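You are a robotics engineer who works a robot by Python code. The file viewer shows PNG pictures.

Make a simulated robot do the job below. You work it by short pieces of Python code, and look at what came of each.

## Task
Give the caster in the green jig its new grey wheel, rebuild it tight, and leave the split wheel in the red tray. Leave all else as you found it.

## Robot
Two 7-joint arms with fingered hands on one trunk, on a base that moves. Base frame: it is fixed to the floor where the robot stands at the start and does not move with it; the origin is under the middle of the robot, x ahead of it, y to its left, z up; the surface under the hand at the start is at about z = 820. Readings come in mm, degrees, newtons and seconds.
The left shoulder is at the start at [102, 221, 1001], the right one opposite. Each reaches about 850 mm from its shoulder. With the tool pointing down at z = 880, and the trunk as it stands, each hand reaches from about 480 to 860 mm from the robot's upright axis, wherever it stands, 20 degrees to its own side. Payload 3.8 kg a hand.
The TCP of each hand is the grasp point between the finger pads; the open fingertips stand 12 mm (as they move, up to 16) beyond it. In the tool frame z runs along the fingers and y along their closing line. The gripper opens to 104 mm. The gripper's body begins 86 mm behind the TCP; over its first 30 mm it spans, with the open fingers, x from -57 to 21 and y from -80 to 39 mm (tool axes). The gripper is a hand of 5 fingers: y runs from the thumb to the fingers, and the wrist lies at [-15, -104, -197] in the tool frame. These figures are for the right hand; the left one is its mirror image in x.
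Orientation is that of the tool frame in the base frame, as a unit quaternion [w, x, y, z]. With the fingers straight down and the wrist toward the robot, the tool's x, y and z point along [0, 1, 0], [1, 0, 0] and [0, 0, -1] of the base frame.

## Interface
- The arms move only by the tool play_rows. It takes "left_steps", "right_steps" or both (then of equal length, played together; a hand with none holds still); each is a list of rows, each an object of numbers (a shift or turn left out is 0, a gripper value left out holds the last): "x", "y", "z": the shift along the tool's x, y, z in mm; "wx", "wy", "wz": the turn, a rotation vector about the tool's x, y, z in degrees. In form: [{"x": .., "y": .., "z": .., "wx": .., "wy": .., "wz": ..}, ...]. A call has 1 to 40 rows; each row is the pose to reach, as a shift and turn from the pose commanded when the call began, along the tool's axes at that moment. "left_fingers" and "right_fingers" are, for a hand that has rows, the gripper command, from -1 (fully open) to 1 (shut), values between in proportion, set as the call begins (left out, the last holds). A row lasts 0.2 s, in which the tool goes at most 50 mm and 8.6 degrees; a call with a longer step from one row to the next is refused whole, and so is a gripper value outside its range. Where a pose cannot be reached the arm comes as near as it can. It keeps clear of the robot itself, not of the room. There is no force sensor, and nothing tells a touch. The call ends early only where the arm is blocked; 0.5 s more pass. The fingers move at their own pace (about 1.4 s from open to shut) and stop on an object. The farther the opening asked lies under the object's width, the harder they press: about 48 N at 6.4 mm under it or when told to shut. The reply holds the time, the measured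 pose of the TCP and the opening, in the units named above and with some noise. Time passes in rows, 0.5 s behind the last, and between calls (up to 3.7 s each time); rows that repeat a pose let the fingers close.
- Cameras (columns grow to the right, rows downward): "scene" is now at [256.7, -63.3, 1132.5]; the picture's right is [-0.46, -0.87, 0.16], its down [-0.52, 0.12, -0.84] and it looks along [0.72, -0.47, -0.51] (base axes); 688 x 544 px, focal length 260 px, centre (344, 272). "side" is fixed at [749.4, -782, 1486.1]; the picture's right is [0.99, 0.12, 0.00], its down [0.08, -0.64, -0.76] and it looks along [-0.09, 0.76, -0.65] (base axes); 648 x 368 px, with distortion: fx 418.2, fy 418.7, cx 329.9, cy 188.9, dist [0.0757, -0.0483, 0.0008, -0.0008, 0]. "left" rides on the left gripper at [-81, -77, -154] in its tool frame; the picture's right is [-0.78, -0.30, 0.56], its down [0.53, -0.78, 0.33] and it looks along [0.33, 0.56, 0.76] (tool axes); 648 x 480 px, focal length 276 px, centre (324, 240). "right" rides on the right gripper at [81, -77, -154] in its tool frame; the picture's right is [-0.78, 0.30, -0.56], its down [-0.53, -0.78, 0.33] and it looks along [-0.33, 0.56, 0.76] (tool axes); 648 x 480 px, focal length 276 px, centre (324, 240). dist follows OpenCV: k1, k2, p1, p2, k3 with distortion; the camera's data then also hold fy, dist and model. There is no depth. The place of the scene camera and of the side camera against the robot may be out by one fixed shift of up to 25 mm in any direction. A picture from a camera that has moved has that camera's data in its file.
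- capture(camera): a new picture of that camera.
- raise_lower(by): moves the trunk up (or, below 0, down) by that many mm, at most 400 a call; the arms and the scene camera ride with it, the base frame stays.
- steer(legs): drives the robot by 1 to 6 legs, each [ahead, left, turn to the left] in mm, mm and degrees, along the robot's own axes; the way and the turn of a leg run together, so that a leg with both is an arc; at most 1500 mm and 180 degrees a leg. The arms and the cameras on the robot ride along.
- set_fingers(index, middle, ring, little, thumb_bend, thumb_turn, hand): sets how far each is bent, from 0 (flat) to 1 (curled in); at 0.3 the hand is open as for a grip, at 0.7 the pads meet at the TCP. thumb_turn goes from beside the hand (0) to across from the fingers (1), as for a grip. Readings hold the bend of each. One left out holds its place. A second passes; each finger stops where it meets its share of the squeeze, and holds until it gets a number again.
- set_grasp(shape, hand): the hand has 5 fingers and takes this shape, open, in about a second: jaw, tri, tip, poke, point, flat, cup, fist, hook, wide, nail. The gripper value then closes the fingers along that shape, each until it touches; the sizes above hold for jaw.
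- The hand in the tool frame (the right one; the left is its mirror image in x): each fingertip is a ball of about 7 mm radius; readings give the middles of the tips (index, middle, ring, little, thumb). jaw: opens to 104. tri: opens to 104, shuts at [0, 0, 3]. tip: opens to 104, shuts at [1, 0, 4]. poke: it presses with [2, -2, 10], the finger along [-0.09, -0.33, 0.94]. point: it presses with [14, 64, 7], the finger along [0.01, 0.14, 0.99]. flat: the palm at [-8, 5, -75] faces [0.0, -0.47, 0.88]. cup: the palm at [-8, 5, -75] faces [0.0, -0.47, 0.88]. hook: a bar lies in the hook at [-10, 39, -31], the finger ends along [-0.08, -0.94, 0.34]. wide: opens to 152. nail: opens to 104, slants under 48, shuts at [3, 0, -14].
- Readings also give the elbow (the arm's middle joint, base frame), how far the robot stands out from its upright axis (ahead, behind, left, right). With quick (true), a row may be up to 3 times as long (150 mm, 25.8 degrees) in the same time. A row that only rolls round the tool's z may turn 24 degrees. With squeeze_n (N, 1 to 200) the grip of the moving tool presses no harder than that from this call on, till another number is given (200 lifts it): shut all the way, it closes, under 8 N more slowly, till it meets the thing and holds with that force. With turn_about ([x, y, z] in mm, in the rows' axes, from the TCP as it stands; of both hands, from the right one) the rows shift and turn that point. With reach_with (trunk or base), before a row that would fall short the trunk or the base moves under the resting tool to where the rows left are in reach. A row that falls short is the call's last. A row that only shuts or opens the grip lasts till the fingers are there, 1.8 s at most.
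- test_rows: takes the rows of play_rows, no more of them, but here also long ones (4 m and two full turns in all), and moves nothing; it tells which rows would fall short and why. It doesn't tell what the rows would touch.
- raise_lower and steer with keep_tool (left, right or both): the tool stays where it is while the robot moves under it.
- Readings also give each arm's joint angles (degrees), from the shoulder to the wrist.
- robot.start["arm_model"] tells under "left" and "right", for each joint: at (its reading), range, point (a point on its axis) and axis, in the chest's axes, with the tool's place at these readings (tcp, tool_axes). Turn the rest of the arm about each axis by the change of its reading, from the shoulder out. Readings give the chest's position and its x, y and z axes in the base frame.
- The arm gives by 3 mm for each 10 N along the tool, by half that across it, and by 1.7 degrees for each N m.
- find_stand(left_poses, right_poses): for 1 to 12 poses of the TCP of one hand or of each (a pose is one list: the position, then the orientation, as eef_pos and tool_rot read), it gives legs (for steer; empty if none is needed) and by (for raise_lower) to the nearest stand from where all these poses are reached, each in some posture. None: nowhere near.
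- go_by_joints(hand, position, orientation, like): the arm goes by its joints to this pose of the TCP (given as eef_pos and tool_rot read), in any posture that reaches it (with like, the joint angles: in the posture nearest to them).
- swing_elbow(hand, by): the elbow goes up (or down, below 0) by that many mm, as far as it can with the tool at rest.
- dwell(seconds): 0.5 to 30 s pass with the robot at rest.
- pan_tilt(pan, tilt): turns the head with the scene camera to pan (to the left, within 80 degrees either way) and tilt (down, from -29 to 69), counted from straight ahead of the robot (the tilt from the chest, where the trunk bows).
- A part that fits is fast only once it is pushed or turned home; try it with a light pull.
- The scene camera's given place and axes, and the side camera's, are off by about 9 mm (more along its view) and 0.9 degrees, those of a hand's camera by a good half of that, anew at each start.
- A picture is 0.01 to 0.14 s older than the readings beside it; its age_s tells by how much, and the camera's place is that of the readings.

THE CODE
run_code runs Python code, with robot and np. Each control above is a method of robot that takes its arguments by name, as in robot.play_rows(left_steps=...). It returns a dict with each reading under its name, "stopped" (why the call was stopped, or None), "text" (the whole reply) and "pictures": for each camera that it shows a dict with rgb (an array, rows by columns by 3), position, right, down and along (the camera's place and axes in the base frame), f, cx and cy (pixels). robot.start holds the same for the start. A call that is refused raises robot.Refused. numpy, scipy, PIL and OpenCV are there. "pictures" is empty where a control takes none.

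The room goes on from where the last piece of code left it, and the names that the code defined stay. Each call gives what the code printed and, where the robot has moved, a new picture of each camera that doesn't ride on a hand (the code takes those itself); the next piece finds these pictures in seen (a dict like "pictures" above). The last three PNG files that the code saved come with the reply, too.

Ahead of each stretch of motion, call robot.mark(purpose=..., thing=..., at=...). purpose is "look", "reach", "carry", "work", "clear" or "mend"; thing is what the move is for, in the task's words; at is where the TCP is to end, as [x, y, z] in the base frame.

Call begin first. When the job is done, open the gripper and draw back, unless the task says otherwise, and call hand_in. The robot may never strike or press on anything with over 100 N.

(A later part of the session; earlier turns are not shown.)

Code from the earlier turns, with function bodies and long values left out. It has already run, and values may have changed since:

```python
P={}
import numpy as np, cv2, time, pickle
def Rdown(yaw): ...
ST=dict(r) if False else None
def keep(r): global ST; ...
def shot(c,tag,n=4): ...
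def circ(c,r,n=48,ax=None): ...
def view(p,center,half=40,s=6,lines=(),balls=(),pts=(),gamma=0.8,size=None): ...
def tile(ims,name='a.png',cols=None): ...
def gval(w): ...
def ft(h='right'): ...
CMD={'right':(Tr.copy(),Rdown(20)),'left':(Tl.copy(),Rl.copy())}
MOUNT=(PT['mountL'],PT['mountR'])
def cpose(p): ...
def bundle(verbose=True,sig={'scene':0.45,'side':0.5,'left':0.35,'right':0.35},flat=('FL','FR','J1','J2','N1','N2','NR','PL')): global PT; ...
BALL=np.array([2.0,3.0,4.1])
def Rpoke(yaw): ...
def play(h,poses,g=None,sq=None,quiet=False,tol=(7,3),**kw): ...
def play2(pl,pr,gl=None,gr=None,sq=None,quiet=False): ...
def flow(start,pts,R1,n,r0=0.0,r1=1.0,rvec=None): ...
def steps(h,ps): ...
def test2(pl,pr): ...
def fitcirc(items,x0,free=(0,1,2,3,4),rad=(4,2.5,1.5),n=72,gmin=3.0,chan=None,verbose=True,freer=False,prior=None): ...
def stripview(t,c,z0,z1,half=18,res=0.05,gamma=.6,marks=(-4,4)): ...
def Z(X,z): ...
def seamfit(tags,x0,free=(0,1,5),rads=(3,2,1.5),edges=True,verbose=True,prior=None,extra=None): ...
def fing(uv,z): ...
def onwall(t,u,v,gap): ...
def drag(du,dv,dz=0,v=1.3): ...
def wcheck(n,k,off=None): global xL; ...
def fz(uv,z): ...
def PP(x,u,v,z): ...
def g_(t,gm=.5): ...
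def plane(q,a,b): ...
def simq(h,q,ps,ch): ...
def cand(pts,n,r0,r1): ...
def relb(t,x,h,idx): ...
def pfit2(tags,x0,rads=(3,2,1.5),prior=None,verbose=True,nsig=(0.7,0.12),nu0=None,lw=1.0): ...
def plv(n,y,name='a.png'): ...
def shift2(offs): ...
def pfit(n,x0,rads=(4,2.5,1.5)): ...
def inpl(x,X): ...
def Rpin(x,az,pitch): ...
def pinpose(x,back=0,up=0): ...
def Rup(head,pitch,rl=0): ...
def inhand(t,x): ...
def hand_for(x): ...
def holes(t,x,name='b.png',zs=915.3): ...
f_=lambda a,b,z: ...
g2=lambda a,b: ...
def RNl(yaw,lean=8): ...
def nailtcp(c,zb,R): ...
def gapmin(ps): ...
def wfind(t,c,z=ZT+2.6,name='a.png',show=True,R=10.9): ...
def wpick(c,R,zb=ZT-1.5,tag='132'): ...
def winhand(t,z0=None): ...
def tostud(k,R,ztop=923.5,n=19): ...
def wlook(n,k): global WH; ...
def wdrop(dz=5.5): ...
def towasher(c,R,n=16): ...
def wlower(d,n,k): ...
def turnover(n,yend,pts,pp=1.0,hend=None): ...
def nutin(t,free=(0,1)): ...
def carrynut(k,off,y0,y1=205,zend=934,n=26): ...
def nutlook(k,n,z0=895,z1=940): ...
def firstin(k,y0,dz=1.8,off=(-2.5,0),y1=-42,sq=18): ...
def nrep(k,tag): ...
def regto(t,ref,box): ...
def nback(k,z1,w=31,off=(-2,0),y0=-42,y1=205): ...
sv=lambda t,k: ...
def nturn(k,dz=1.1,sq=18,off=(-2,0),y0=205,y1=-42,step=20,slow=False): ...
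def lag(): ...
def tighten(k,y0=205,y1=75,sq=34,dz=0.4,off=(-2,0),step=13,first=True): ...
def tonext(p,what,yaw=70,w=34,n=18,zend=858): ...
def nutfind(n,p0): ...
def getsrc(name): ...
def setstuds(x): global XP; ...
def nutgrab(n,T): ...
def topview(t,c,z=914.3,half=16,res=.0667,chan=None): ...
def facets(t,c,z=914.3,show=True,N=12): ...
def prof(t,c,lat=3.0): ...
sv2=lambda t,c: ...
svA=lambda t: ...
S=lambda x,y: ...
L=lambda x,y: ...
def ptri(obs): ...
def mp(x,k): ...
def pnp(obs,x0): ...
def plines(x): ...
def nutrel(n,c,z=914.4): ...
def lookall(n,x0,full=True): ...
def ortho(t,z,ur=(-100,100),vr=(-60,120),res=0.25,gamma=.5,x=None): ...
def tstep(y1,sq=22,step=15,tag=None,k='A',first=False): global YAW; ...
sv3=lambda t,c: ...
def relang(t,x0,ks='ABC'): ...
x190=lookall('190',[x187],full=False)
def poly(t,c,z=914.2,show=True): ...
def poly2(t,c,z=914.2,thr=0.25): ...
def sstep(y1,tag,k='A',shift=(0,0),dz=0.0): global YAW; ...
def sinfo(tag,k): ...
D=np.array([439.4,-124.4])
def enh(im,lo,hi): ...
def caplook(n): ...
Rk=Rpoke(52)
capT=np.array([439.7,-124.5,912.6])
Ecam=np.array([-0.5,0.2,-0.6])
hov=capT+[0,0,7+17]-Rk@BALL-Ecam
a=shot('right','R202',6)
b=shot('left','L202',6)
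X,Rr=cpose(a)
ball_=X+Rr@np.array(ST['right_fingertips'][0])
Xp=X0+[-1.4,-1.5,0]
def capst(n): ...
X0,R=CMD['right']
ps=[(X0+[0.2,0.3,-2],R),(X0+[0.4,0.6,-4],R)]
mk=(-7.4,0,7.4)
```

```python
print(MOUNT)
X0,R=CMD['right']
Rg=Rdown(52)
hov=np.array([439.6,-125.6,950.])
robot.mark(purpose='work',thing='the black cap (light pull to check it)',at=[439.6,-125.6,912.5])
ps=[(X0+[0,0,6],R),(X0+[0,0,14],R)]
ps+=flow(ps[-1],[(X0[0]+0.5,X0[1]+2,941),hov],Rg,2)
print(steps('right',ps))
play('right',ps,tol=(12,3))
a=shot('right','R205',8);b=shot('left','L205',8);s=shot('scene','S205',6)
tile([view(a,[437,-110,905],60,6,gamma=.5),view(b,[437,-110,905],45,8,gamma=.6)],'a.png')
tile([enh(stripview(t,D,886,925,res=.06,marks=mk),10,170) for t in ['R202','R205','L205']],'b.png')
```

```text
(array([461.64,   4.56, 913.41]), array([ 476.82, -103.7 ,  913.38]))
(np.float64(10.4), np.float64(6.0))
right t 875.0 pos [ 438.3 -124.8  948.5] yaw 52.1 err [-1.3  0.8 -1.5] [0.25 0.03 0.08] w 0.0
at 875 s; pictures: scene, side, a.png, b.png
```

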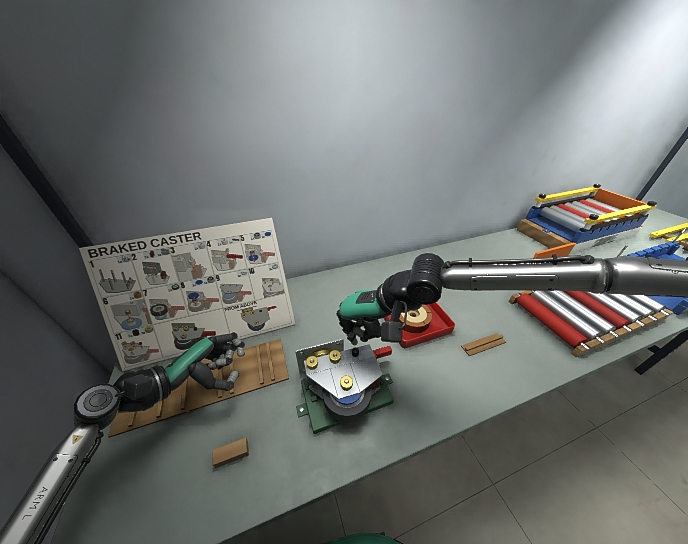

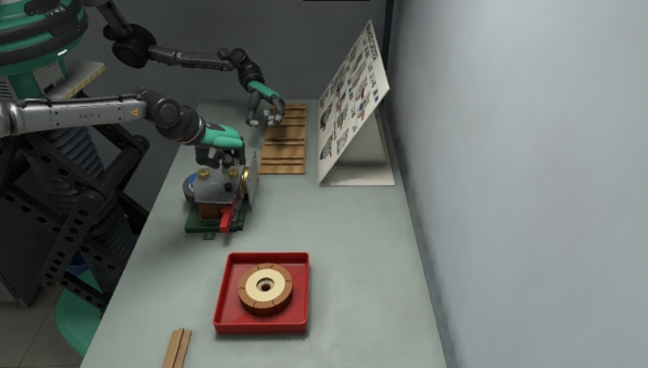

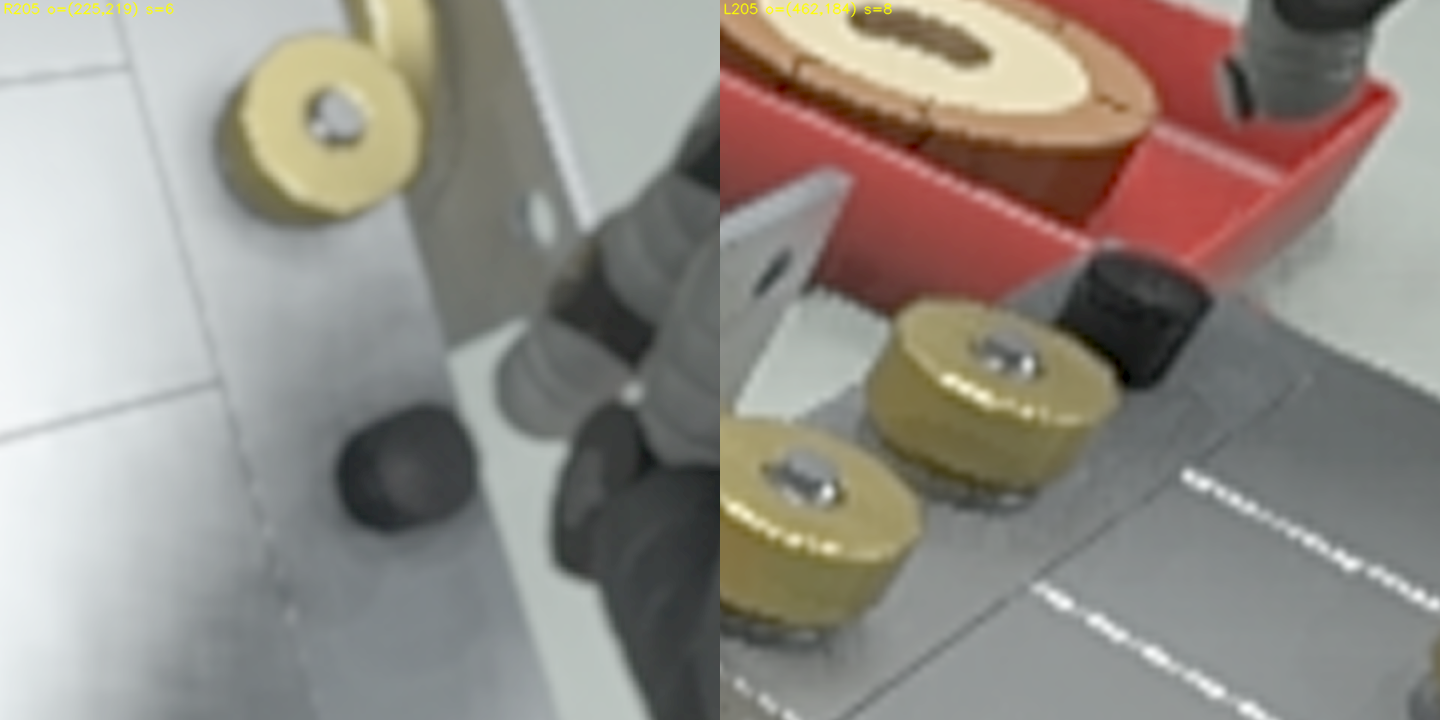

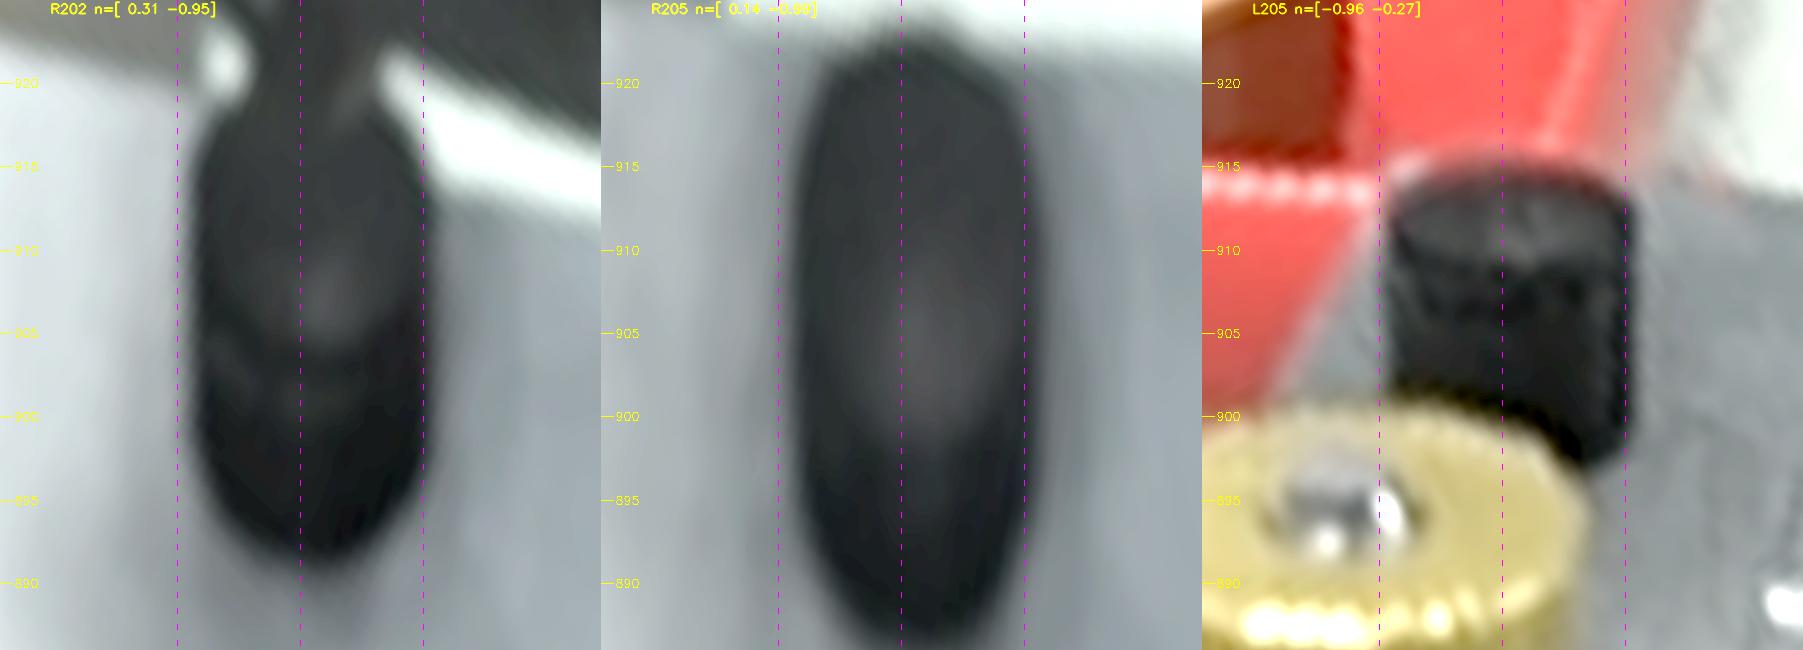

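```python
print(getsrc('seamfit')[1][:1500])
for t in ['L3','L2b','R3','L205','R205']:
    print(t,P[t]['position'].round(0))
print(PT['D'],PT['B'],PT['A'],PT['C'])
tile([view(P['L3'],PT['D']+[0,20,-3],40,9,gamma=.6),view(P['L205'],[437,-104,907],40,9,gamma=.6),view(P['R3'],PT['D']+[0,20,-3],50,7.2,gamma=.6),view(P['R205'],[437,-104,907],50,7.2,gamma=.6)],'a.png',2)
```

```text
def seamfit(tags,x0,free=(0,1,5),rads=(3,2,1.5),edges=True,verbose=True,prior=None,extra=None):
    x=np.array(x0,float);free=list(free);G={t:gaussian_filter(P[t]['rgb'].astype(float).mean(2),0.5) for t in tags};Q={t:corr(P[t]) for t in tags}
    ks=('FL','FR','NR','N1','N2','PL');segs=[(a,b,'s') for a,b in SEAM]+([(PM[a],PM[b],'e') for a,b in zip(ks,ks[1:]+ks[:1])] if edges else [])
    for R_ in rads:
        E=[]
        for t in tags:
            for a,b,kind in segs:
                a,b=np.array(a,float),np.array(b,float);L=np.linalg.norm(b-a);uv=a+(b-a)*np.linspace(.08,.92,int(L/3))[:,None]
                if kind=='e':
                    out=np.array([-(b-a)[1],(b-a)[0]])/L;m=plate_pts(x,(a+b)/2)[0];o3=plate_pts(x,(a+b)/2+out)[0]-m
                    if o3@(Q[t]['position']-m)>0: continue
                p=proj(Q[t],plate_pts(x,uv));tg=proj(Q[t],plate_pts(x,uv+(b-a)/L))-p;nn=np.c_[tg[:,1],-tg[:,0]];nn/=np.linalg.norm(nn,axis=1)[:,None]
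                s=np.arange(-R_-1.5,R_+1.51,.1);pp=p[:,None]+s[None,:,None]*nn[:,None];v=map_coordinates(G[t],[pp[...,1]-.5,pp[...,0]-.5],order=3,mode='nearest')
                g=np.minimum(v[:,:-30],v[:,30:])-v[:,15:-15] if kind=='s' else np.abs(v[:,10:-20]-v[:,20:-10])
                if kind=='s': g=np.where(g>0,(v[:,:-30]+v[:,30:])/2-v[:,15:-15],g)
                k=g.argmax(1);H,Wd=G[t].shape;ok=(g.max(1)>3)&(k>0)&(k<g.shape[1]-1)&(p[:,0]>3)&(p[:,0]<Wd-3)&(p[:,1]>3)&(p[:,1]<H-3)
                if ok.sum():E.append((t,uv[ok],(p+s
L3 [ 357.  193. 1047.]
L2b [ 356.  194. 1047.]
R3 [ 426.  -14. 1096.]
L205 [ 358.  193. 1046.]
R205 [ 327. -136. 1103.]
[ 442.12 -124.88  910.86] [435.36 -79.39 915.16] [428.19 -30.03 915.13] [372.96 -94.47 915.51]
at 875 s; pictures: a.png
```

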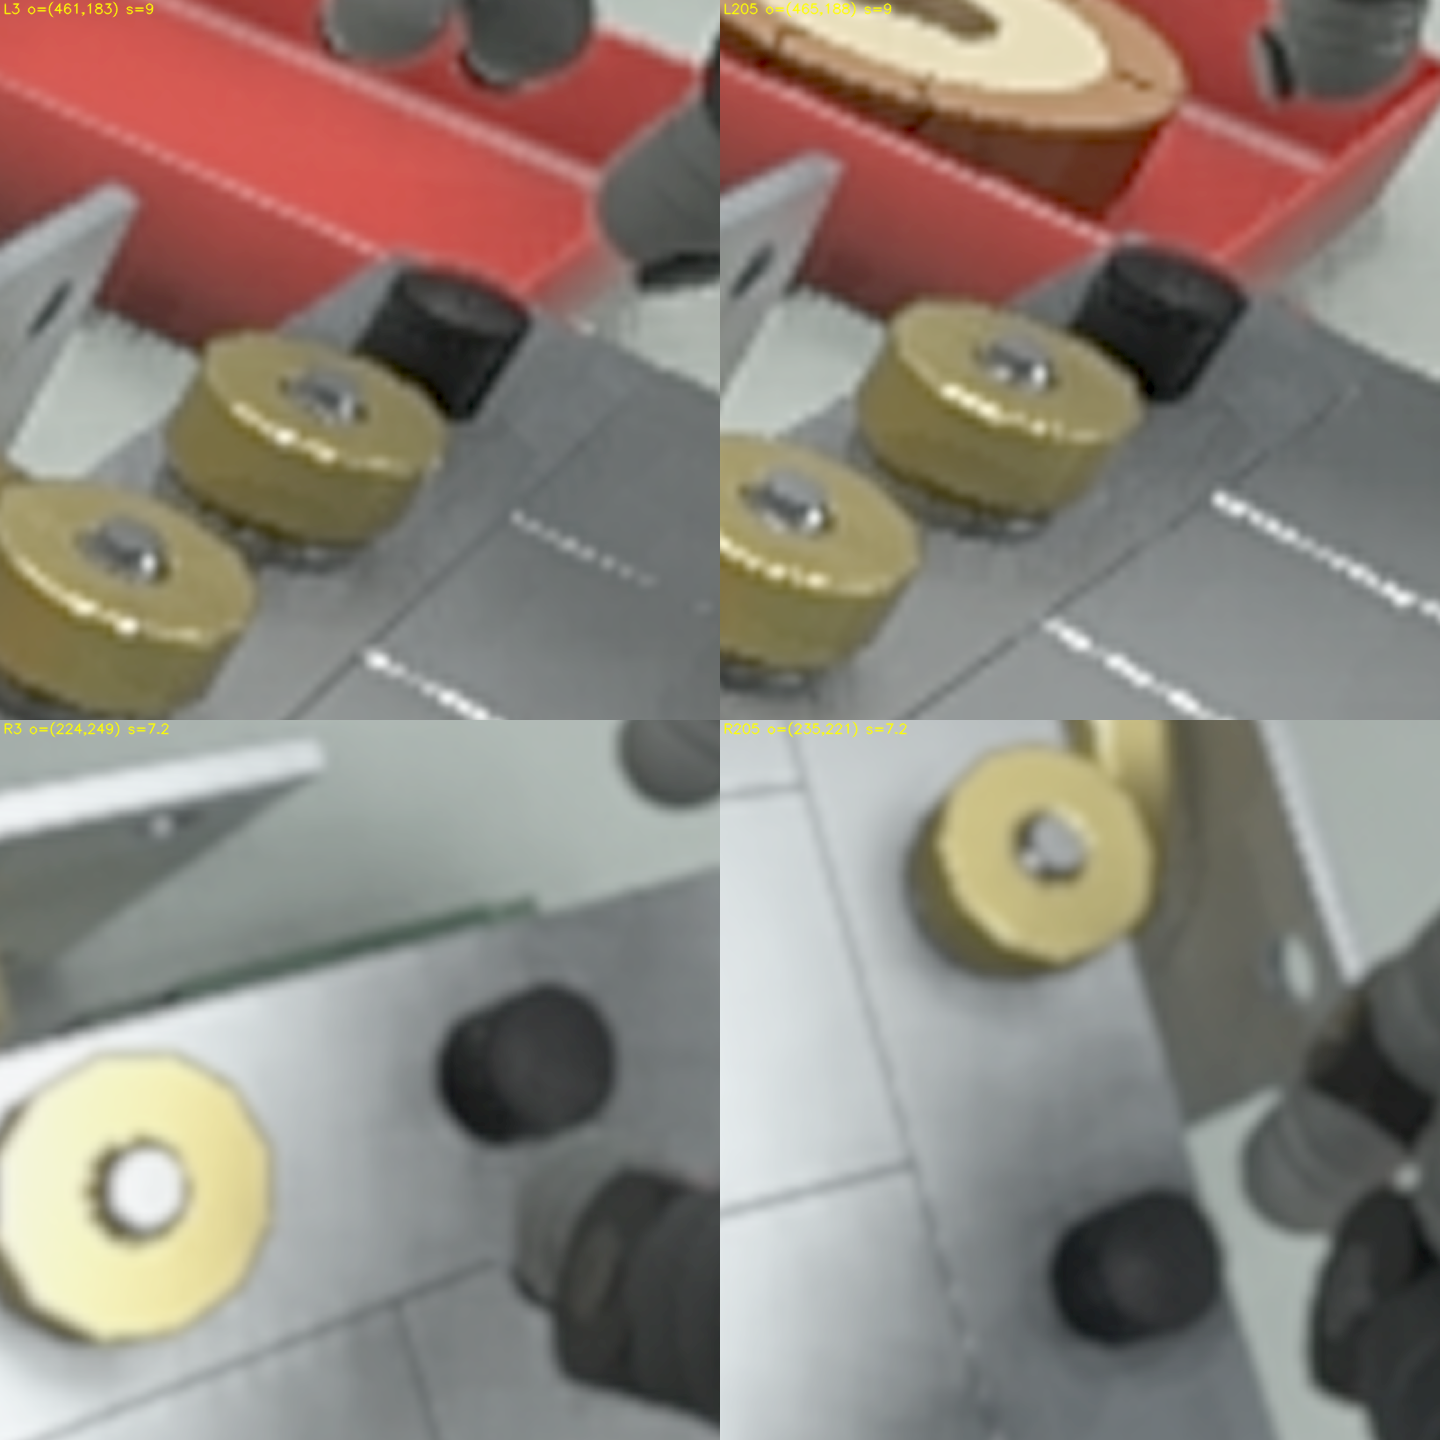

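```python
res={}
for t,x0 in [('L3',[0,0,897.9,0,0,0]),('L2b',[0,0,897.9,0,0,0]),('L202',x190),('L205',x190)]:
    x=seamfit([t],x0,verbose=False)
    d=mp(x,'D');bb=mp(x,'B')
    c=fitcirc([(t,7.3,0,-1,[(215,355)])],[d[0],d[1],911,0,0],free=(0,2),verbose=False)
    cb=fitcirc([(t,7.3,0,-1,[(140,195)])],[c[0],c[1],898,0,0],free=(2,),verbose=False)
    nb=fitcirc([(t,12.2,0,0,[(215,355)])],[bb[0],bb[1],911,0,0],free=(0,2),verbose=False)
    print(t,np.round(x,2),'D',d.round(1),'cap top',c[:3].round(2),'bot',cb[2].round(2),'nutB',nb[:3].round(2),'cap-nut',(c[2]-nb[2]).round(2))
    res[t]=(d,x)
tile([enh(stripview(t,res[t][0][:2],890,920,res=.06,half=14,marks=mk),10,170) for t in ['L3','L2b','L202','L205']],'b.png')
```

```text
L3 [ -1.12   0.32 897.9    0.     0.    -0.12] D [ 441.8 -124.   908. ] cap top [ 441.65 -123.99  912.11] bot 898.82 nutB [434.68 -78.17 914.93] cap-nut -2.82
L2b [ -1.14   0.32 897.9    0.     0.    -0.12] D [ 441.8 -124.   908. ] cap top [ 441.25 -123.97  912.83] bot 899.85 nutB [443.26 -78.15 909.04] cap-nut 3.8
L202 [ -4.77   0.39 897.9    0.     0.    -4.51] D [ 438.8 -125.5  908. ] cap top [ 440.05 -125.55  913.27] bot 899.93 nutB [435.48 -79.34 915.08] cap-nut -1.82
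L205 [ -4.77   0.24 897.9    0.     0.    -3.77] D [ 439.1 -124.7  908. ] cap top [ 438.97 -124.71  912.42] bot 899.1 nutB [434.68 -78.55 915.32] cap-nut -2.89
at 875 s; pictures: b.png
```

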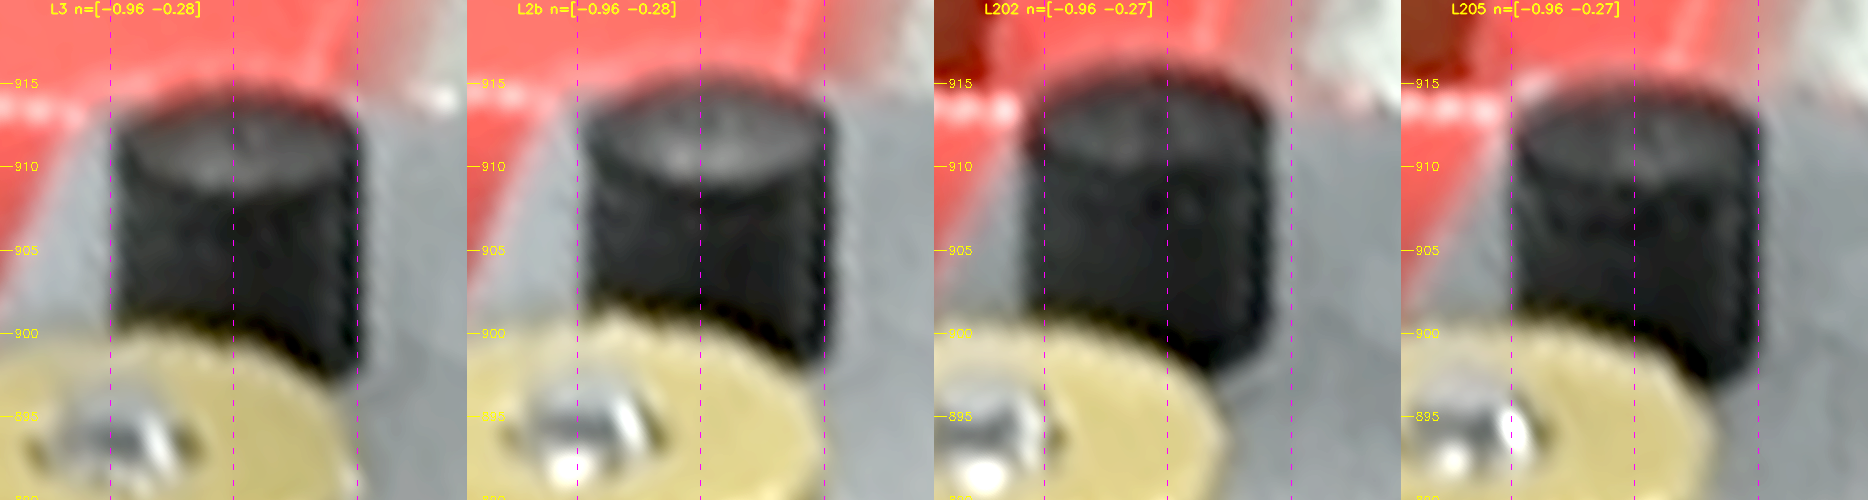

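```python
r=keep(robot.set_grasp(shape='tip',hand='right'));ft()
X0,R=CMD['right']
Xg=np.array([439.9,-125.4,912.3])
ps=[(X0+[0,0,-2],R),(X0+[0,0,-7],R),(np.r_[Xg[:2],935],R),(np.r_[Xg[:2],926],R),(np.r_[Xg[:2],918],R),(np.r_[Xg[:2],913.5],R),(Xg,R)]
play('right',ps,g=gval(26),sq=15);ft()
a=shot('right','R206',6);b=shot('left','L206',6)
X,Rr=cpose(a)
xc=fitcirc([('R206',7.3,0,-1,[(-60,170)])],[D[0],D[1],911,0,0],free=(0,1));print('cam tcp',X.round(2),'cap in hand',(Rr.T@(xc[:3]-X)).round(2))
tile([view(a,[D[0],D[1],910],45,8,gamma=.5,lines=[circ(xc[:3],7.3)]),view(b,[D[0],D[1],908],36,10,gamma=.6)],'a.png')
```

```text
right tips [[0.0, 55.7, 4.2], [-8.8, -4.0, -46.6], [-25.4, -7.2, -54.5], [-37.2, -8.7, -62.4], [-0.7, -56.2, 3.6]] bend [0.33, 0.93, 0.95, 0.96, 0.35, 0.98] q [87.2, 59.8, -107.0, 114.0, 74.4, -34.6, 7.1]
right t 877.9 pos [ 438.7 -123.6  911.6] yaw 51.9 err [-1.2  1.8 -0.7] [ 0.43 -0.15 -0.07] w 24.7 
right tips [[0.7, 20.2, 3.8], [-8.8, -4.0, -46.6], [-24.8, -5.9, -55.9], [-36.0, -7.5, -61.6], [0.7, -21.1, 3.4]] bend [0.6, 0.93, 0.95, 0.96, 0.61, 1.0] q [83.5, 57.3, -109.3, 110.4, 70.2, -30.1, 8.7]
circ [ 440.68 -124.31  911.      0.      0.      0.  ] n [36] med res 0.20
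cam tcp [ 438.5  -123.75  911.12] cap in hand [-2.06  0.9   0.12]
at 878 s; pictures: scene, side, a.png
```

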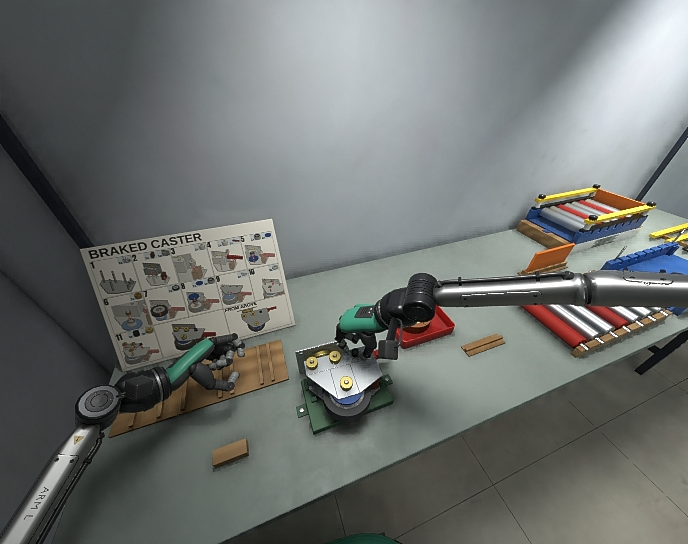

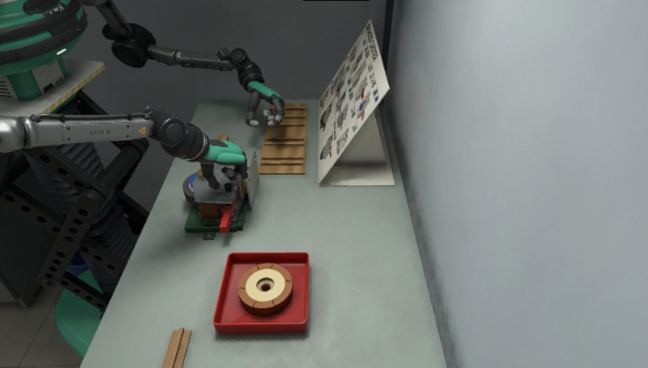

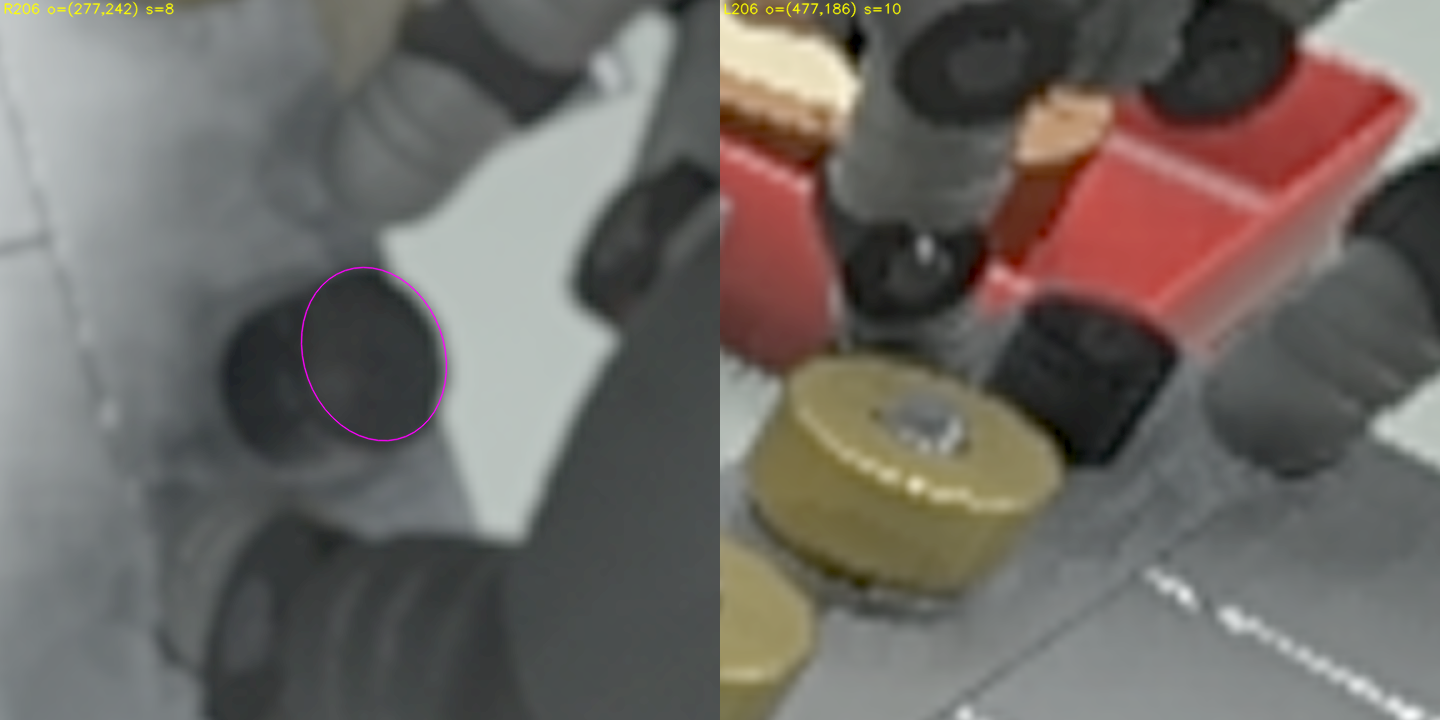

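```python
X0,R=CMD['right']
X1=X0+[1.2,-0.9,-0.3]
ps=[(X1,R)]*6
play('right',ps,g=1,sq=3);ft()
a=shot('right','R207',6);b=shot('left','L207',6)
ps=[(X1+[0,0,dz],R) for dz in (1.5,3,4.5)]
play('right',ps);ft()
a2=shot('right','R208',6);b2=shot('left','L208',6)
tile([view(a,[D[0],D[1],910],45,8,gamma=.5),view(b,[D[0],D[1],908],36,10,gamma=.6),view(a2,[D[0],D[1],910],45,8,gamma=.5),view(b2,[D[0],D[1],908],36,10,gamma=.6)],'a.png',2)
tile([enh(stripview(t,D,890,925,res=.06,half=14,marks=mk),10,170) for t in ['L205','L207','L208']],'b.png')
```

```text
right t 879.2 pos [ 439.9 -125.9  910.5] yaw 51.9 err [-1.2  0.4 -1.5] [ 0.36 -0.   -0.07] w 8.3 
right tips [[1.1, 11.4, 3.4], [-8.7, -4.2, -50.6], [-25.7, -6.0, -58.4], [-37.0, -8.1, -64.9], [0.0, -14.4, 3.7]] bend [0.65, 0.95, 0.98, 0.99, 0.67, 1.0] q [83.5, 57.2, -109.3, 110.1, 70.7, -30.1, 8.2]
right t 880.3 pos [ 439.  -124.6  913.7] yaw 51.9 err [-2.1  1.7 -2.8] [ 0.36 -0.   -0.07] w 7.5 
right tips [[1.3, 12.8, 5.2], [-9.0, -3.5, -51.7], [-25.5, -5.4, -60.1], [-36.6, -8.0, -66.1], [0.0, -14.4, 3.7]] bend [0.64, 0.96, 0.98, 0.99, 0.67, 1.0] q [83.8, 57.6, -109.1, 110.5, 71.1, -30.4, 8.0]
at 880 s; pictures: scene, side, a.png, b.png
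```

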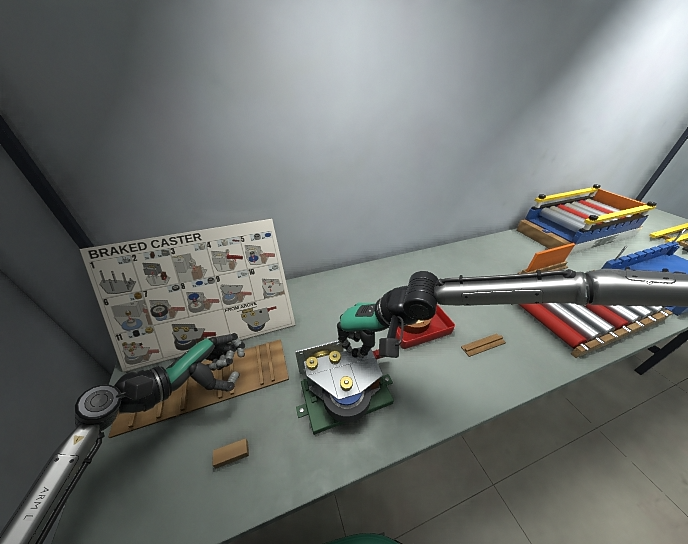

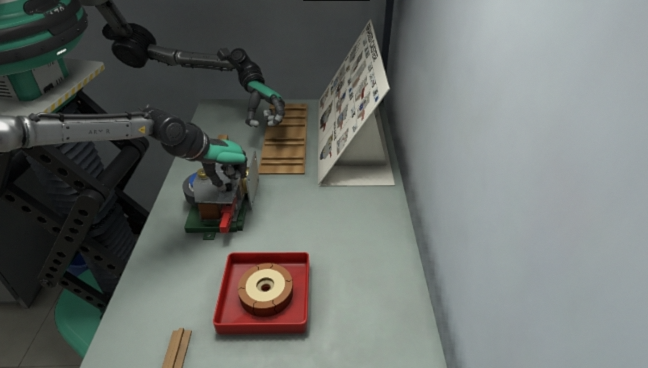

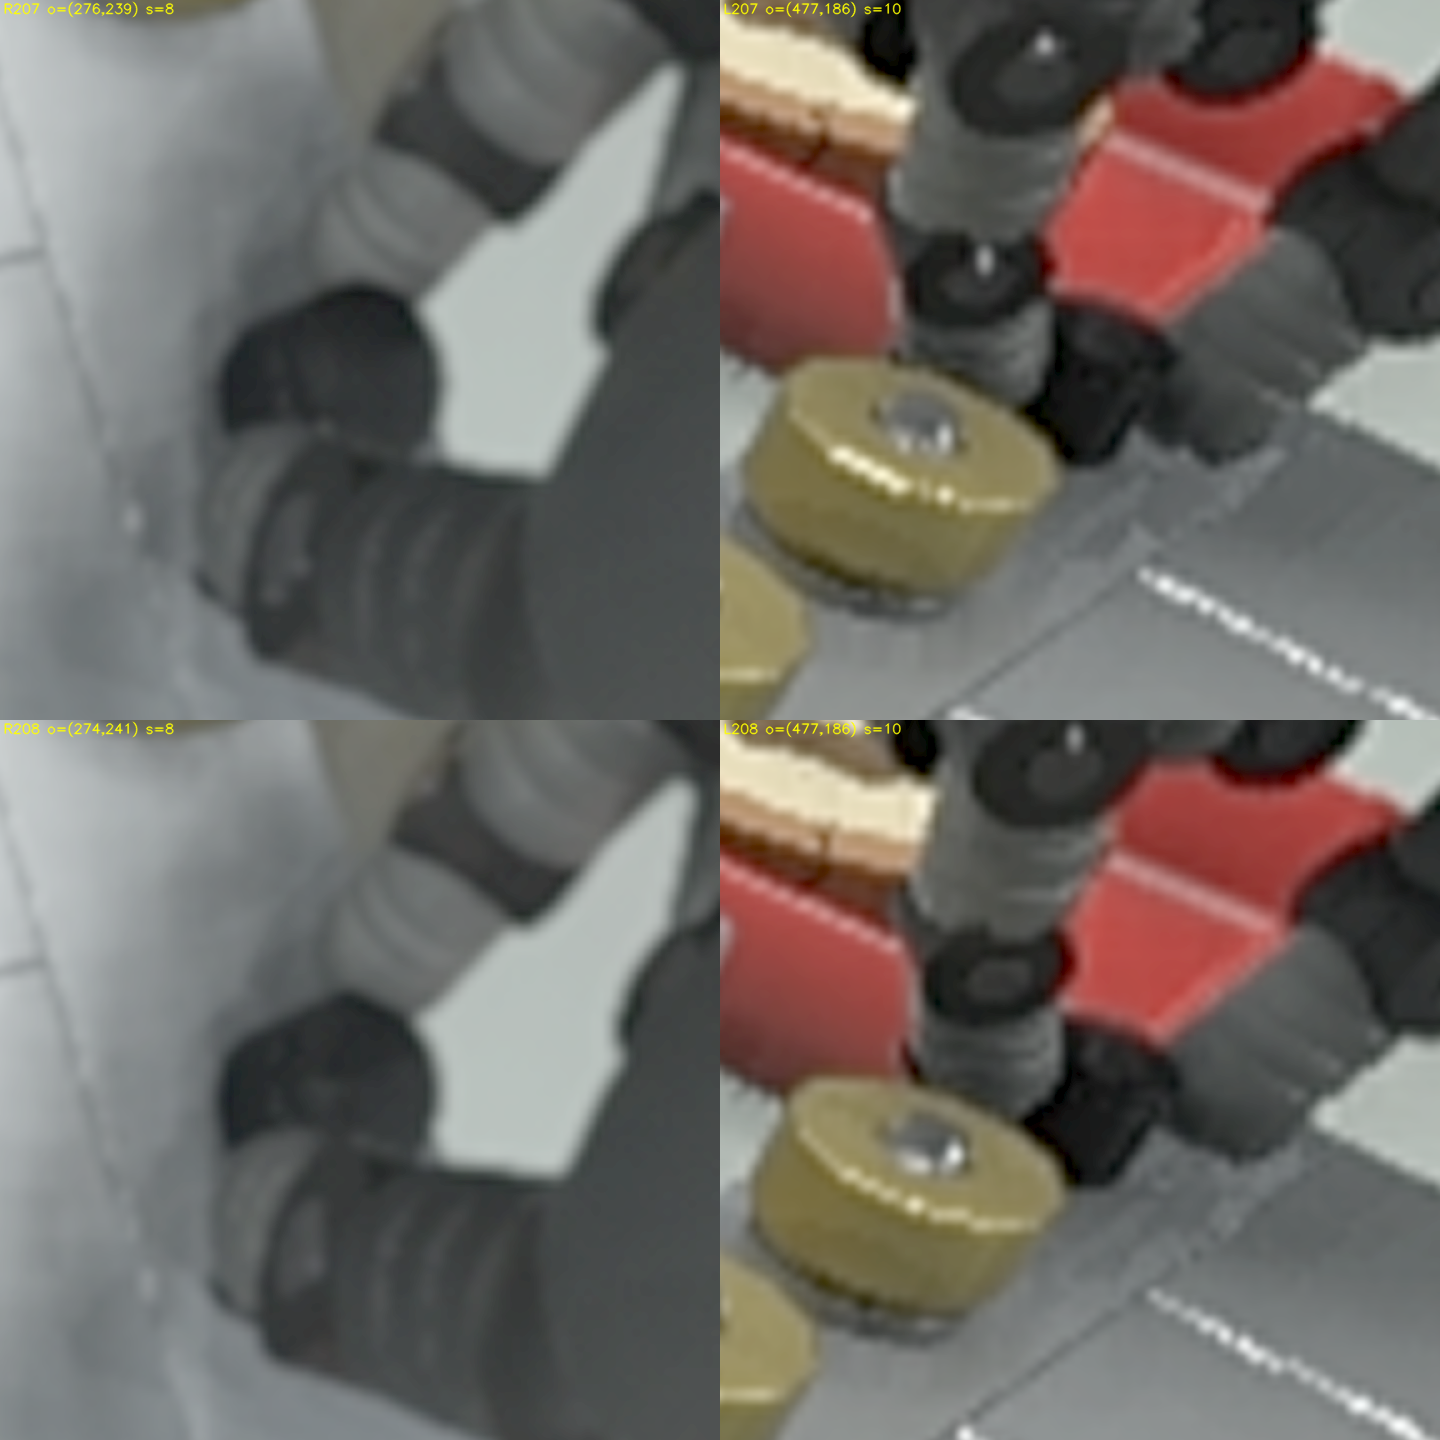

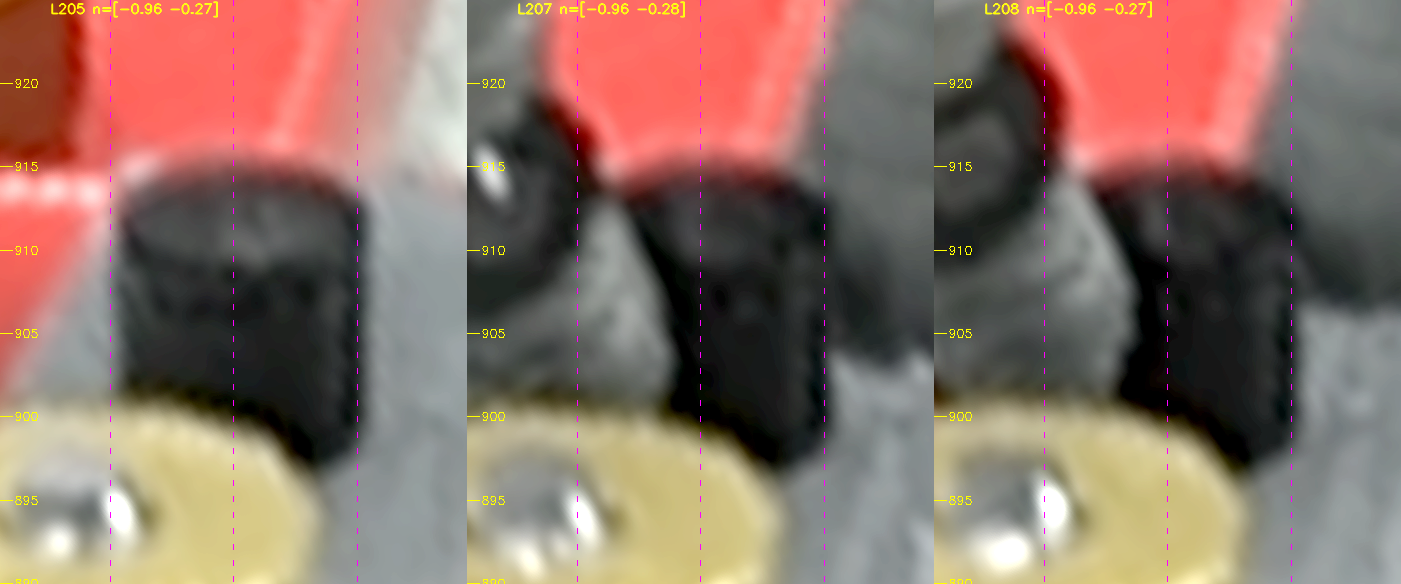

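```python
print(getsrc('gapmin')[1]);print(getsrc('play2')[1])
Xl,Rl_=CMD['left'];print(Xl,Rl_.round(2))
for dl in [(-10,10,50),(-20,0,60),(0,0,60),(-15,-5,50)]:
    pl=[(Xl+np.array(dl)*k,Rl_) for k in (0.1,0.3,0.55,0.8,0.95,1)]
    print(dl,gapmin(pl))
print('now',gapmin([(Xl,Rl_)]))
for y in (-60,60): print(Xl+Rl_@[0,y,3])
```

```text
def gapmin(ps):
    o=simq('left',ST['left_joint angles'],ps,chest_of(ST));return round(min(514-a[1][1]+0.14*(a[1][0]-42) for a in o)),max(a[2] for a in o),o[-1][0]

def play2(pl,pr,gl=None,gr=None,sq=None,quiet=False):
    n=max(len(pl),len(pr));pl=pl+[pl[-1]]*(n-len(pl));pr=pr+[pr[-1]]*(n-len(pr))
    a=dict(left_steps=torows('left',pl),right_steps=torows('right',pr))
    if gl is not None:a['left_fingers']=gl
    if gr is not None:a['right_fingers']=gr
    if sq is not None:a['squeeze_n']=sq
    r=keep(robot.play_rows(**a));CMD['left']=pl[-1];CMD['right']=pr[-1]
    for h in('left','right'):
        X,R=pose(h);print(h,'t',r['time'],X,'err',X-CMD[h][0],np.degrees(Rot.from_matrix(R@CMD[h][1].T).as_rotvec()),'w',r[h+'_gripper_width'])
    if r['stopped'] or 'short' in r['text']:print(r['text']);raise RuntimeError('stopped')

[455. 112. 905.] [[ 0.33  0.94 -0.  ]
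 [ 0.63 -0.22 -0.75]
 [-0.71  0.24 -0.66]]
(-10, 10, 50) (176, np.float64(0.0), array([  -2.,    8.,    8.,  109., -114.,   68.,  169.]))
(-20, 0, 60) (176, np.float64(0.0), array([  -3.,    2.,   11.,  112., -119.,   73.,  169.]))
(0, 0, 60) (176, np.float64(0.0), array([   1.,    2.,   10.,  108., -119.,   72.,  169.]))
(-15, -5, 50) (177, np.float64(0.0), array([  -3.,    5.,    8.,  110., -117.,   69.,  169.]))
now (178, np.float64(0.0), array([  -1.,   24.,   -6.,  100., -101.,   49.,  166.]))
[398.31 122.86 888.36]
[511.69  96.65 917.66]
at 880 s; pictures: none, as the robot has not moved
```

```python
X0,R=CMD['right']
endR=np.array([400.,-235.,1010.])
robot.mark(purpose='clear',thing='the rebuilt caster',at=endR.tolist())
ps=[(X0,R),(X0+[0,0,3],R),(X0+[0,0,14],R),(X0+[-1,-2,32],R)]
pr=flow(ps[-1],[(435,-140,975),(420,-185,1000),endR],40,7)
pl=[(Xl+np.array([-20,0,45.])*k,Rl_) for k in (0.05,0.2,0.4,0.6,0.8,0.95,1)]
print(steps('right',ps+pr));test2(None,ps+pr);test2(pl,None)
play('right',ps,g=gval(36),sq=30)
play2(pl,pr,gl=-1,gr=-1)
a=shot('right','R209',8);b=shot('left','L209',8);s=shot('scene','S209',8);sd=shot('side','SD209',8)
tile([a['rgb'],b['rgb']],'a.png')
tile([view(s,(365,365),(100,75),4.5),view(sd,(240,220),(100,75),4.5)],'b.png')
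```

```text
(np.float64(35.1), np.float64(2.2))
every row is in reach
right fingertips at the last pose, as now bent (base frame): [[407.0, -226.0, 1004.0], [400.0, -245.0, 1061.0], [409.0, -259.0, 1069.0], [415.0, -269.0, 1075.0], [387.0, -244.0, 1005.0]]
every row is in reach
left fingertips at the last pose, as now bent (base frame): [[455.0, 116.0, 966.0], [435.0, 153.0, 976.0], [437.0, 170.0, 967.0], [439.0, 182.0, 964.0], [413.0, 127.0, 956.0]]
right t 882.6 pos [ 437.7 -126.8  948.5] yaw 51.9 err [-2.4  1.5  0. ] [ 0.33 -0.11 -0.07] w 35.3 
left t 884.4 [434.8 112.  950. ] err [-0.2  0.   0. ] [-0.1  -0.06  0.16] w 93.1
right t 884.4 [ 397.3 -233.8 1009.7] err [-2.7  1.2 -0.3] [ 0.47 -0.35 -0.16] w 102.0
at 889 s; pictures: scene, side, a.png, b.png
```

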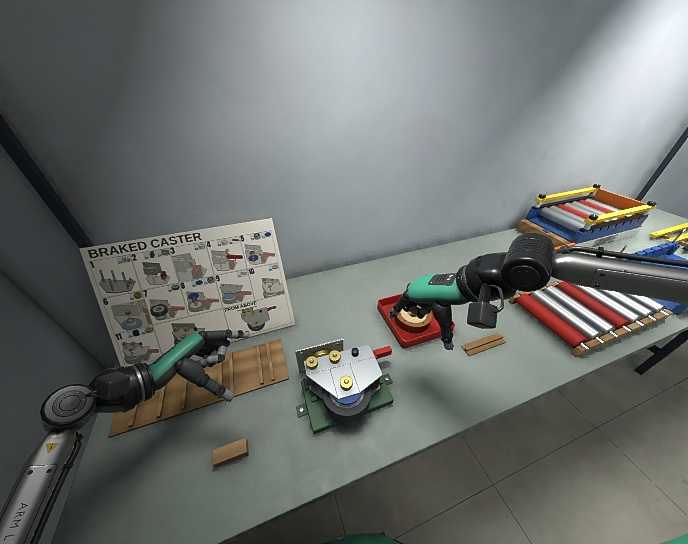

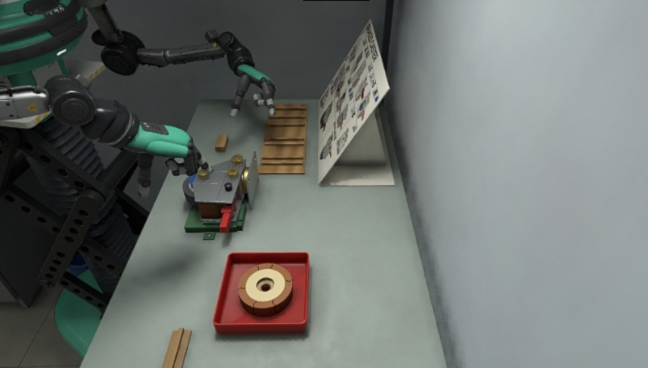

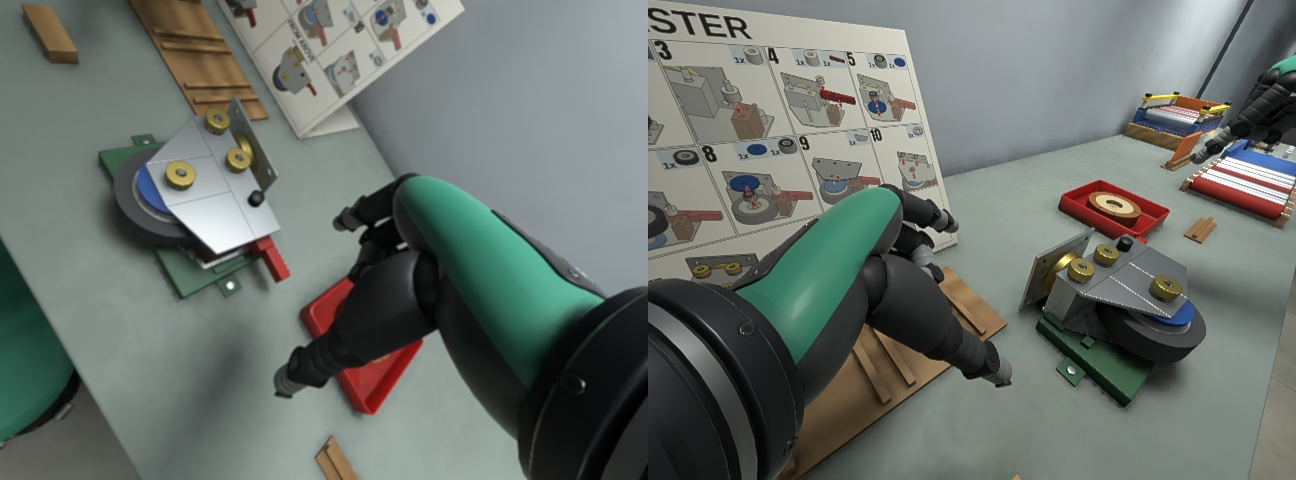

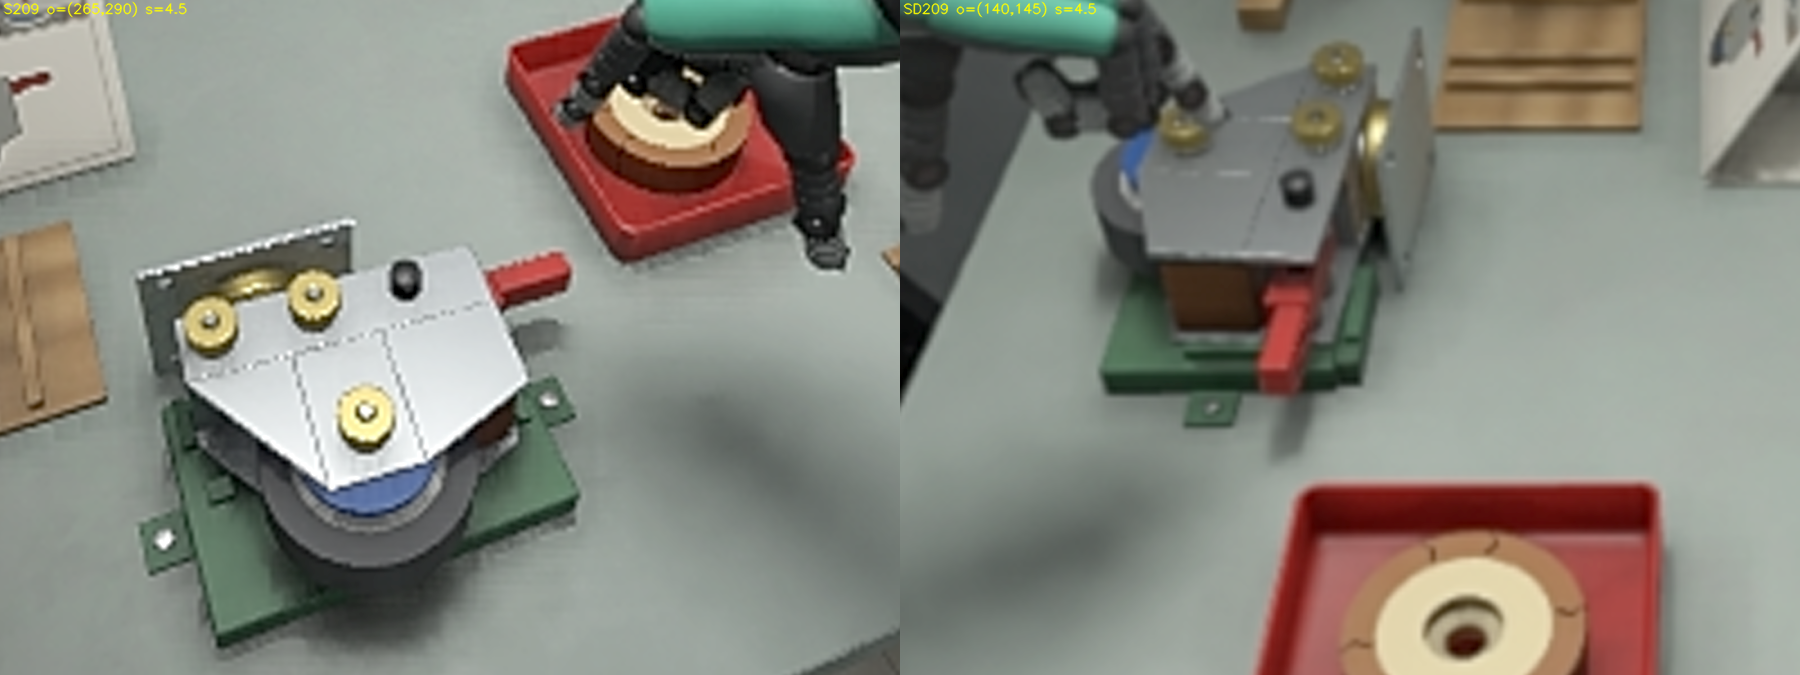

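```python
x=seamfit(['L209','R209','S209'],x190);print({k:mp(x,k)[:2].round(1).tolist() for k in 'ABCD'})
d=mp(x,'D');bb=mp(x,'B')
c=fitcirc([('L209',7.3,0,-1,[(215,355)])],[d[0],d[1],911,0,0],free=(0,2),verbose=False)
nb=fitcirc([('L209',12.2,0,0,[(215,355)])],[bb[0],bb[1],914.5,0,0],free=(0,2),verbose=False)
print('cap',c[:3].round(2),'nutB',nb[:3].round(2),(c[2]-nb[2]).round(2))
s0=robot.start['pictures']['side']['rgb']
tile([cv2.resize(s0,None,fx=1.4,fy=1.4),cv2.resize(P['SD209']['rgb'],None,fx=1.4,fy=1.4)],'a.png')
tile([view(P['L3'],[410,-80,890],(110,90),4,gamma=.7),view(P['L209'],[410,-80,890],(110,90),4,gamma=.7)],'b.png')
tile([P['S3']['rgb'],P['S209']['rgb']],'c.png')
```

```text
plate ['L209', 'R209', 'S209'] [ -3.84   1.28 897.9    0.     0.    -3.47] n [19, 15, 46, 32, 23, 12, 18, 19, 47, 44, 19, 6, 19, 19, 41, 41, 25] med 0.30
{'A': [432.2, -29.8], 'B': [436.2, -79.0], 'C': [373.2, -90.7], 'D': [440.4, -125.1]}
cap [ 440.   -125.13  913.34] nutB [436.02 -78.99 916.14] -2.8
at 889 s; pictures: a.png, b.png, c.png
```

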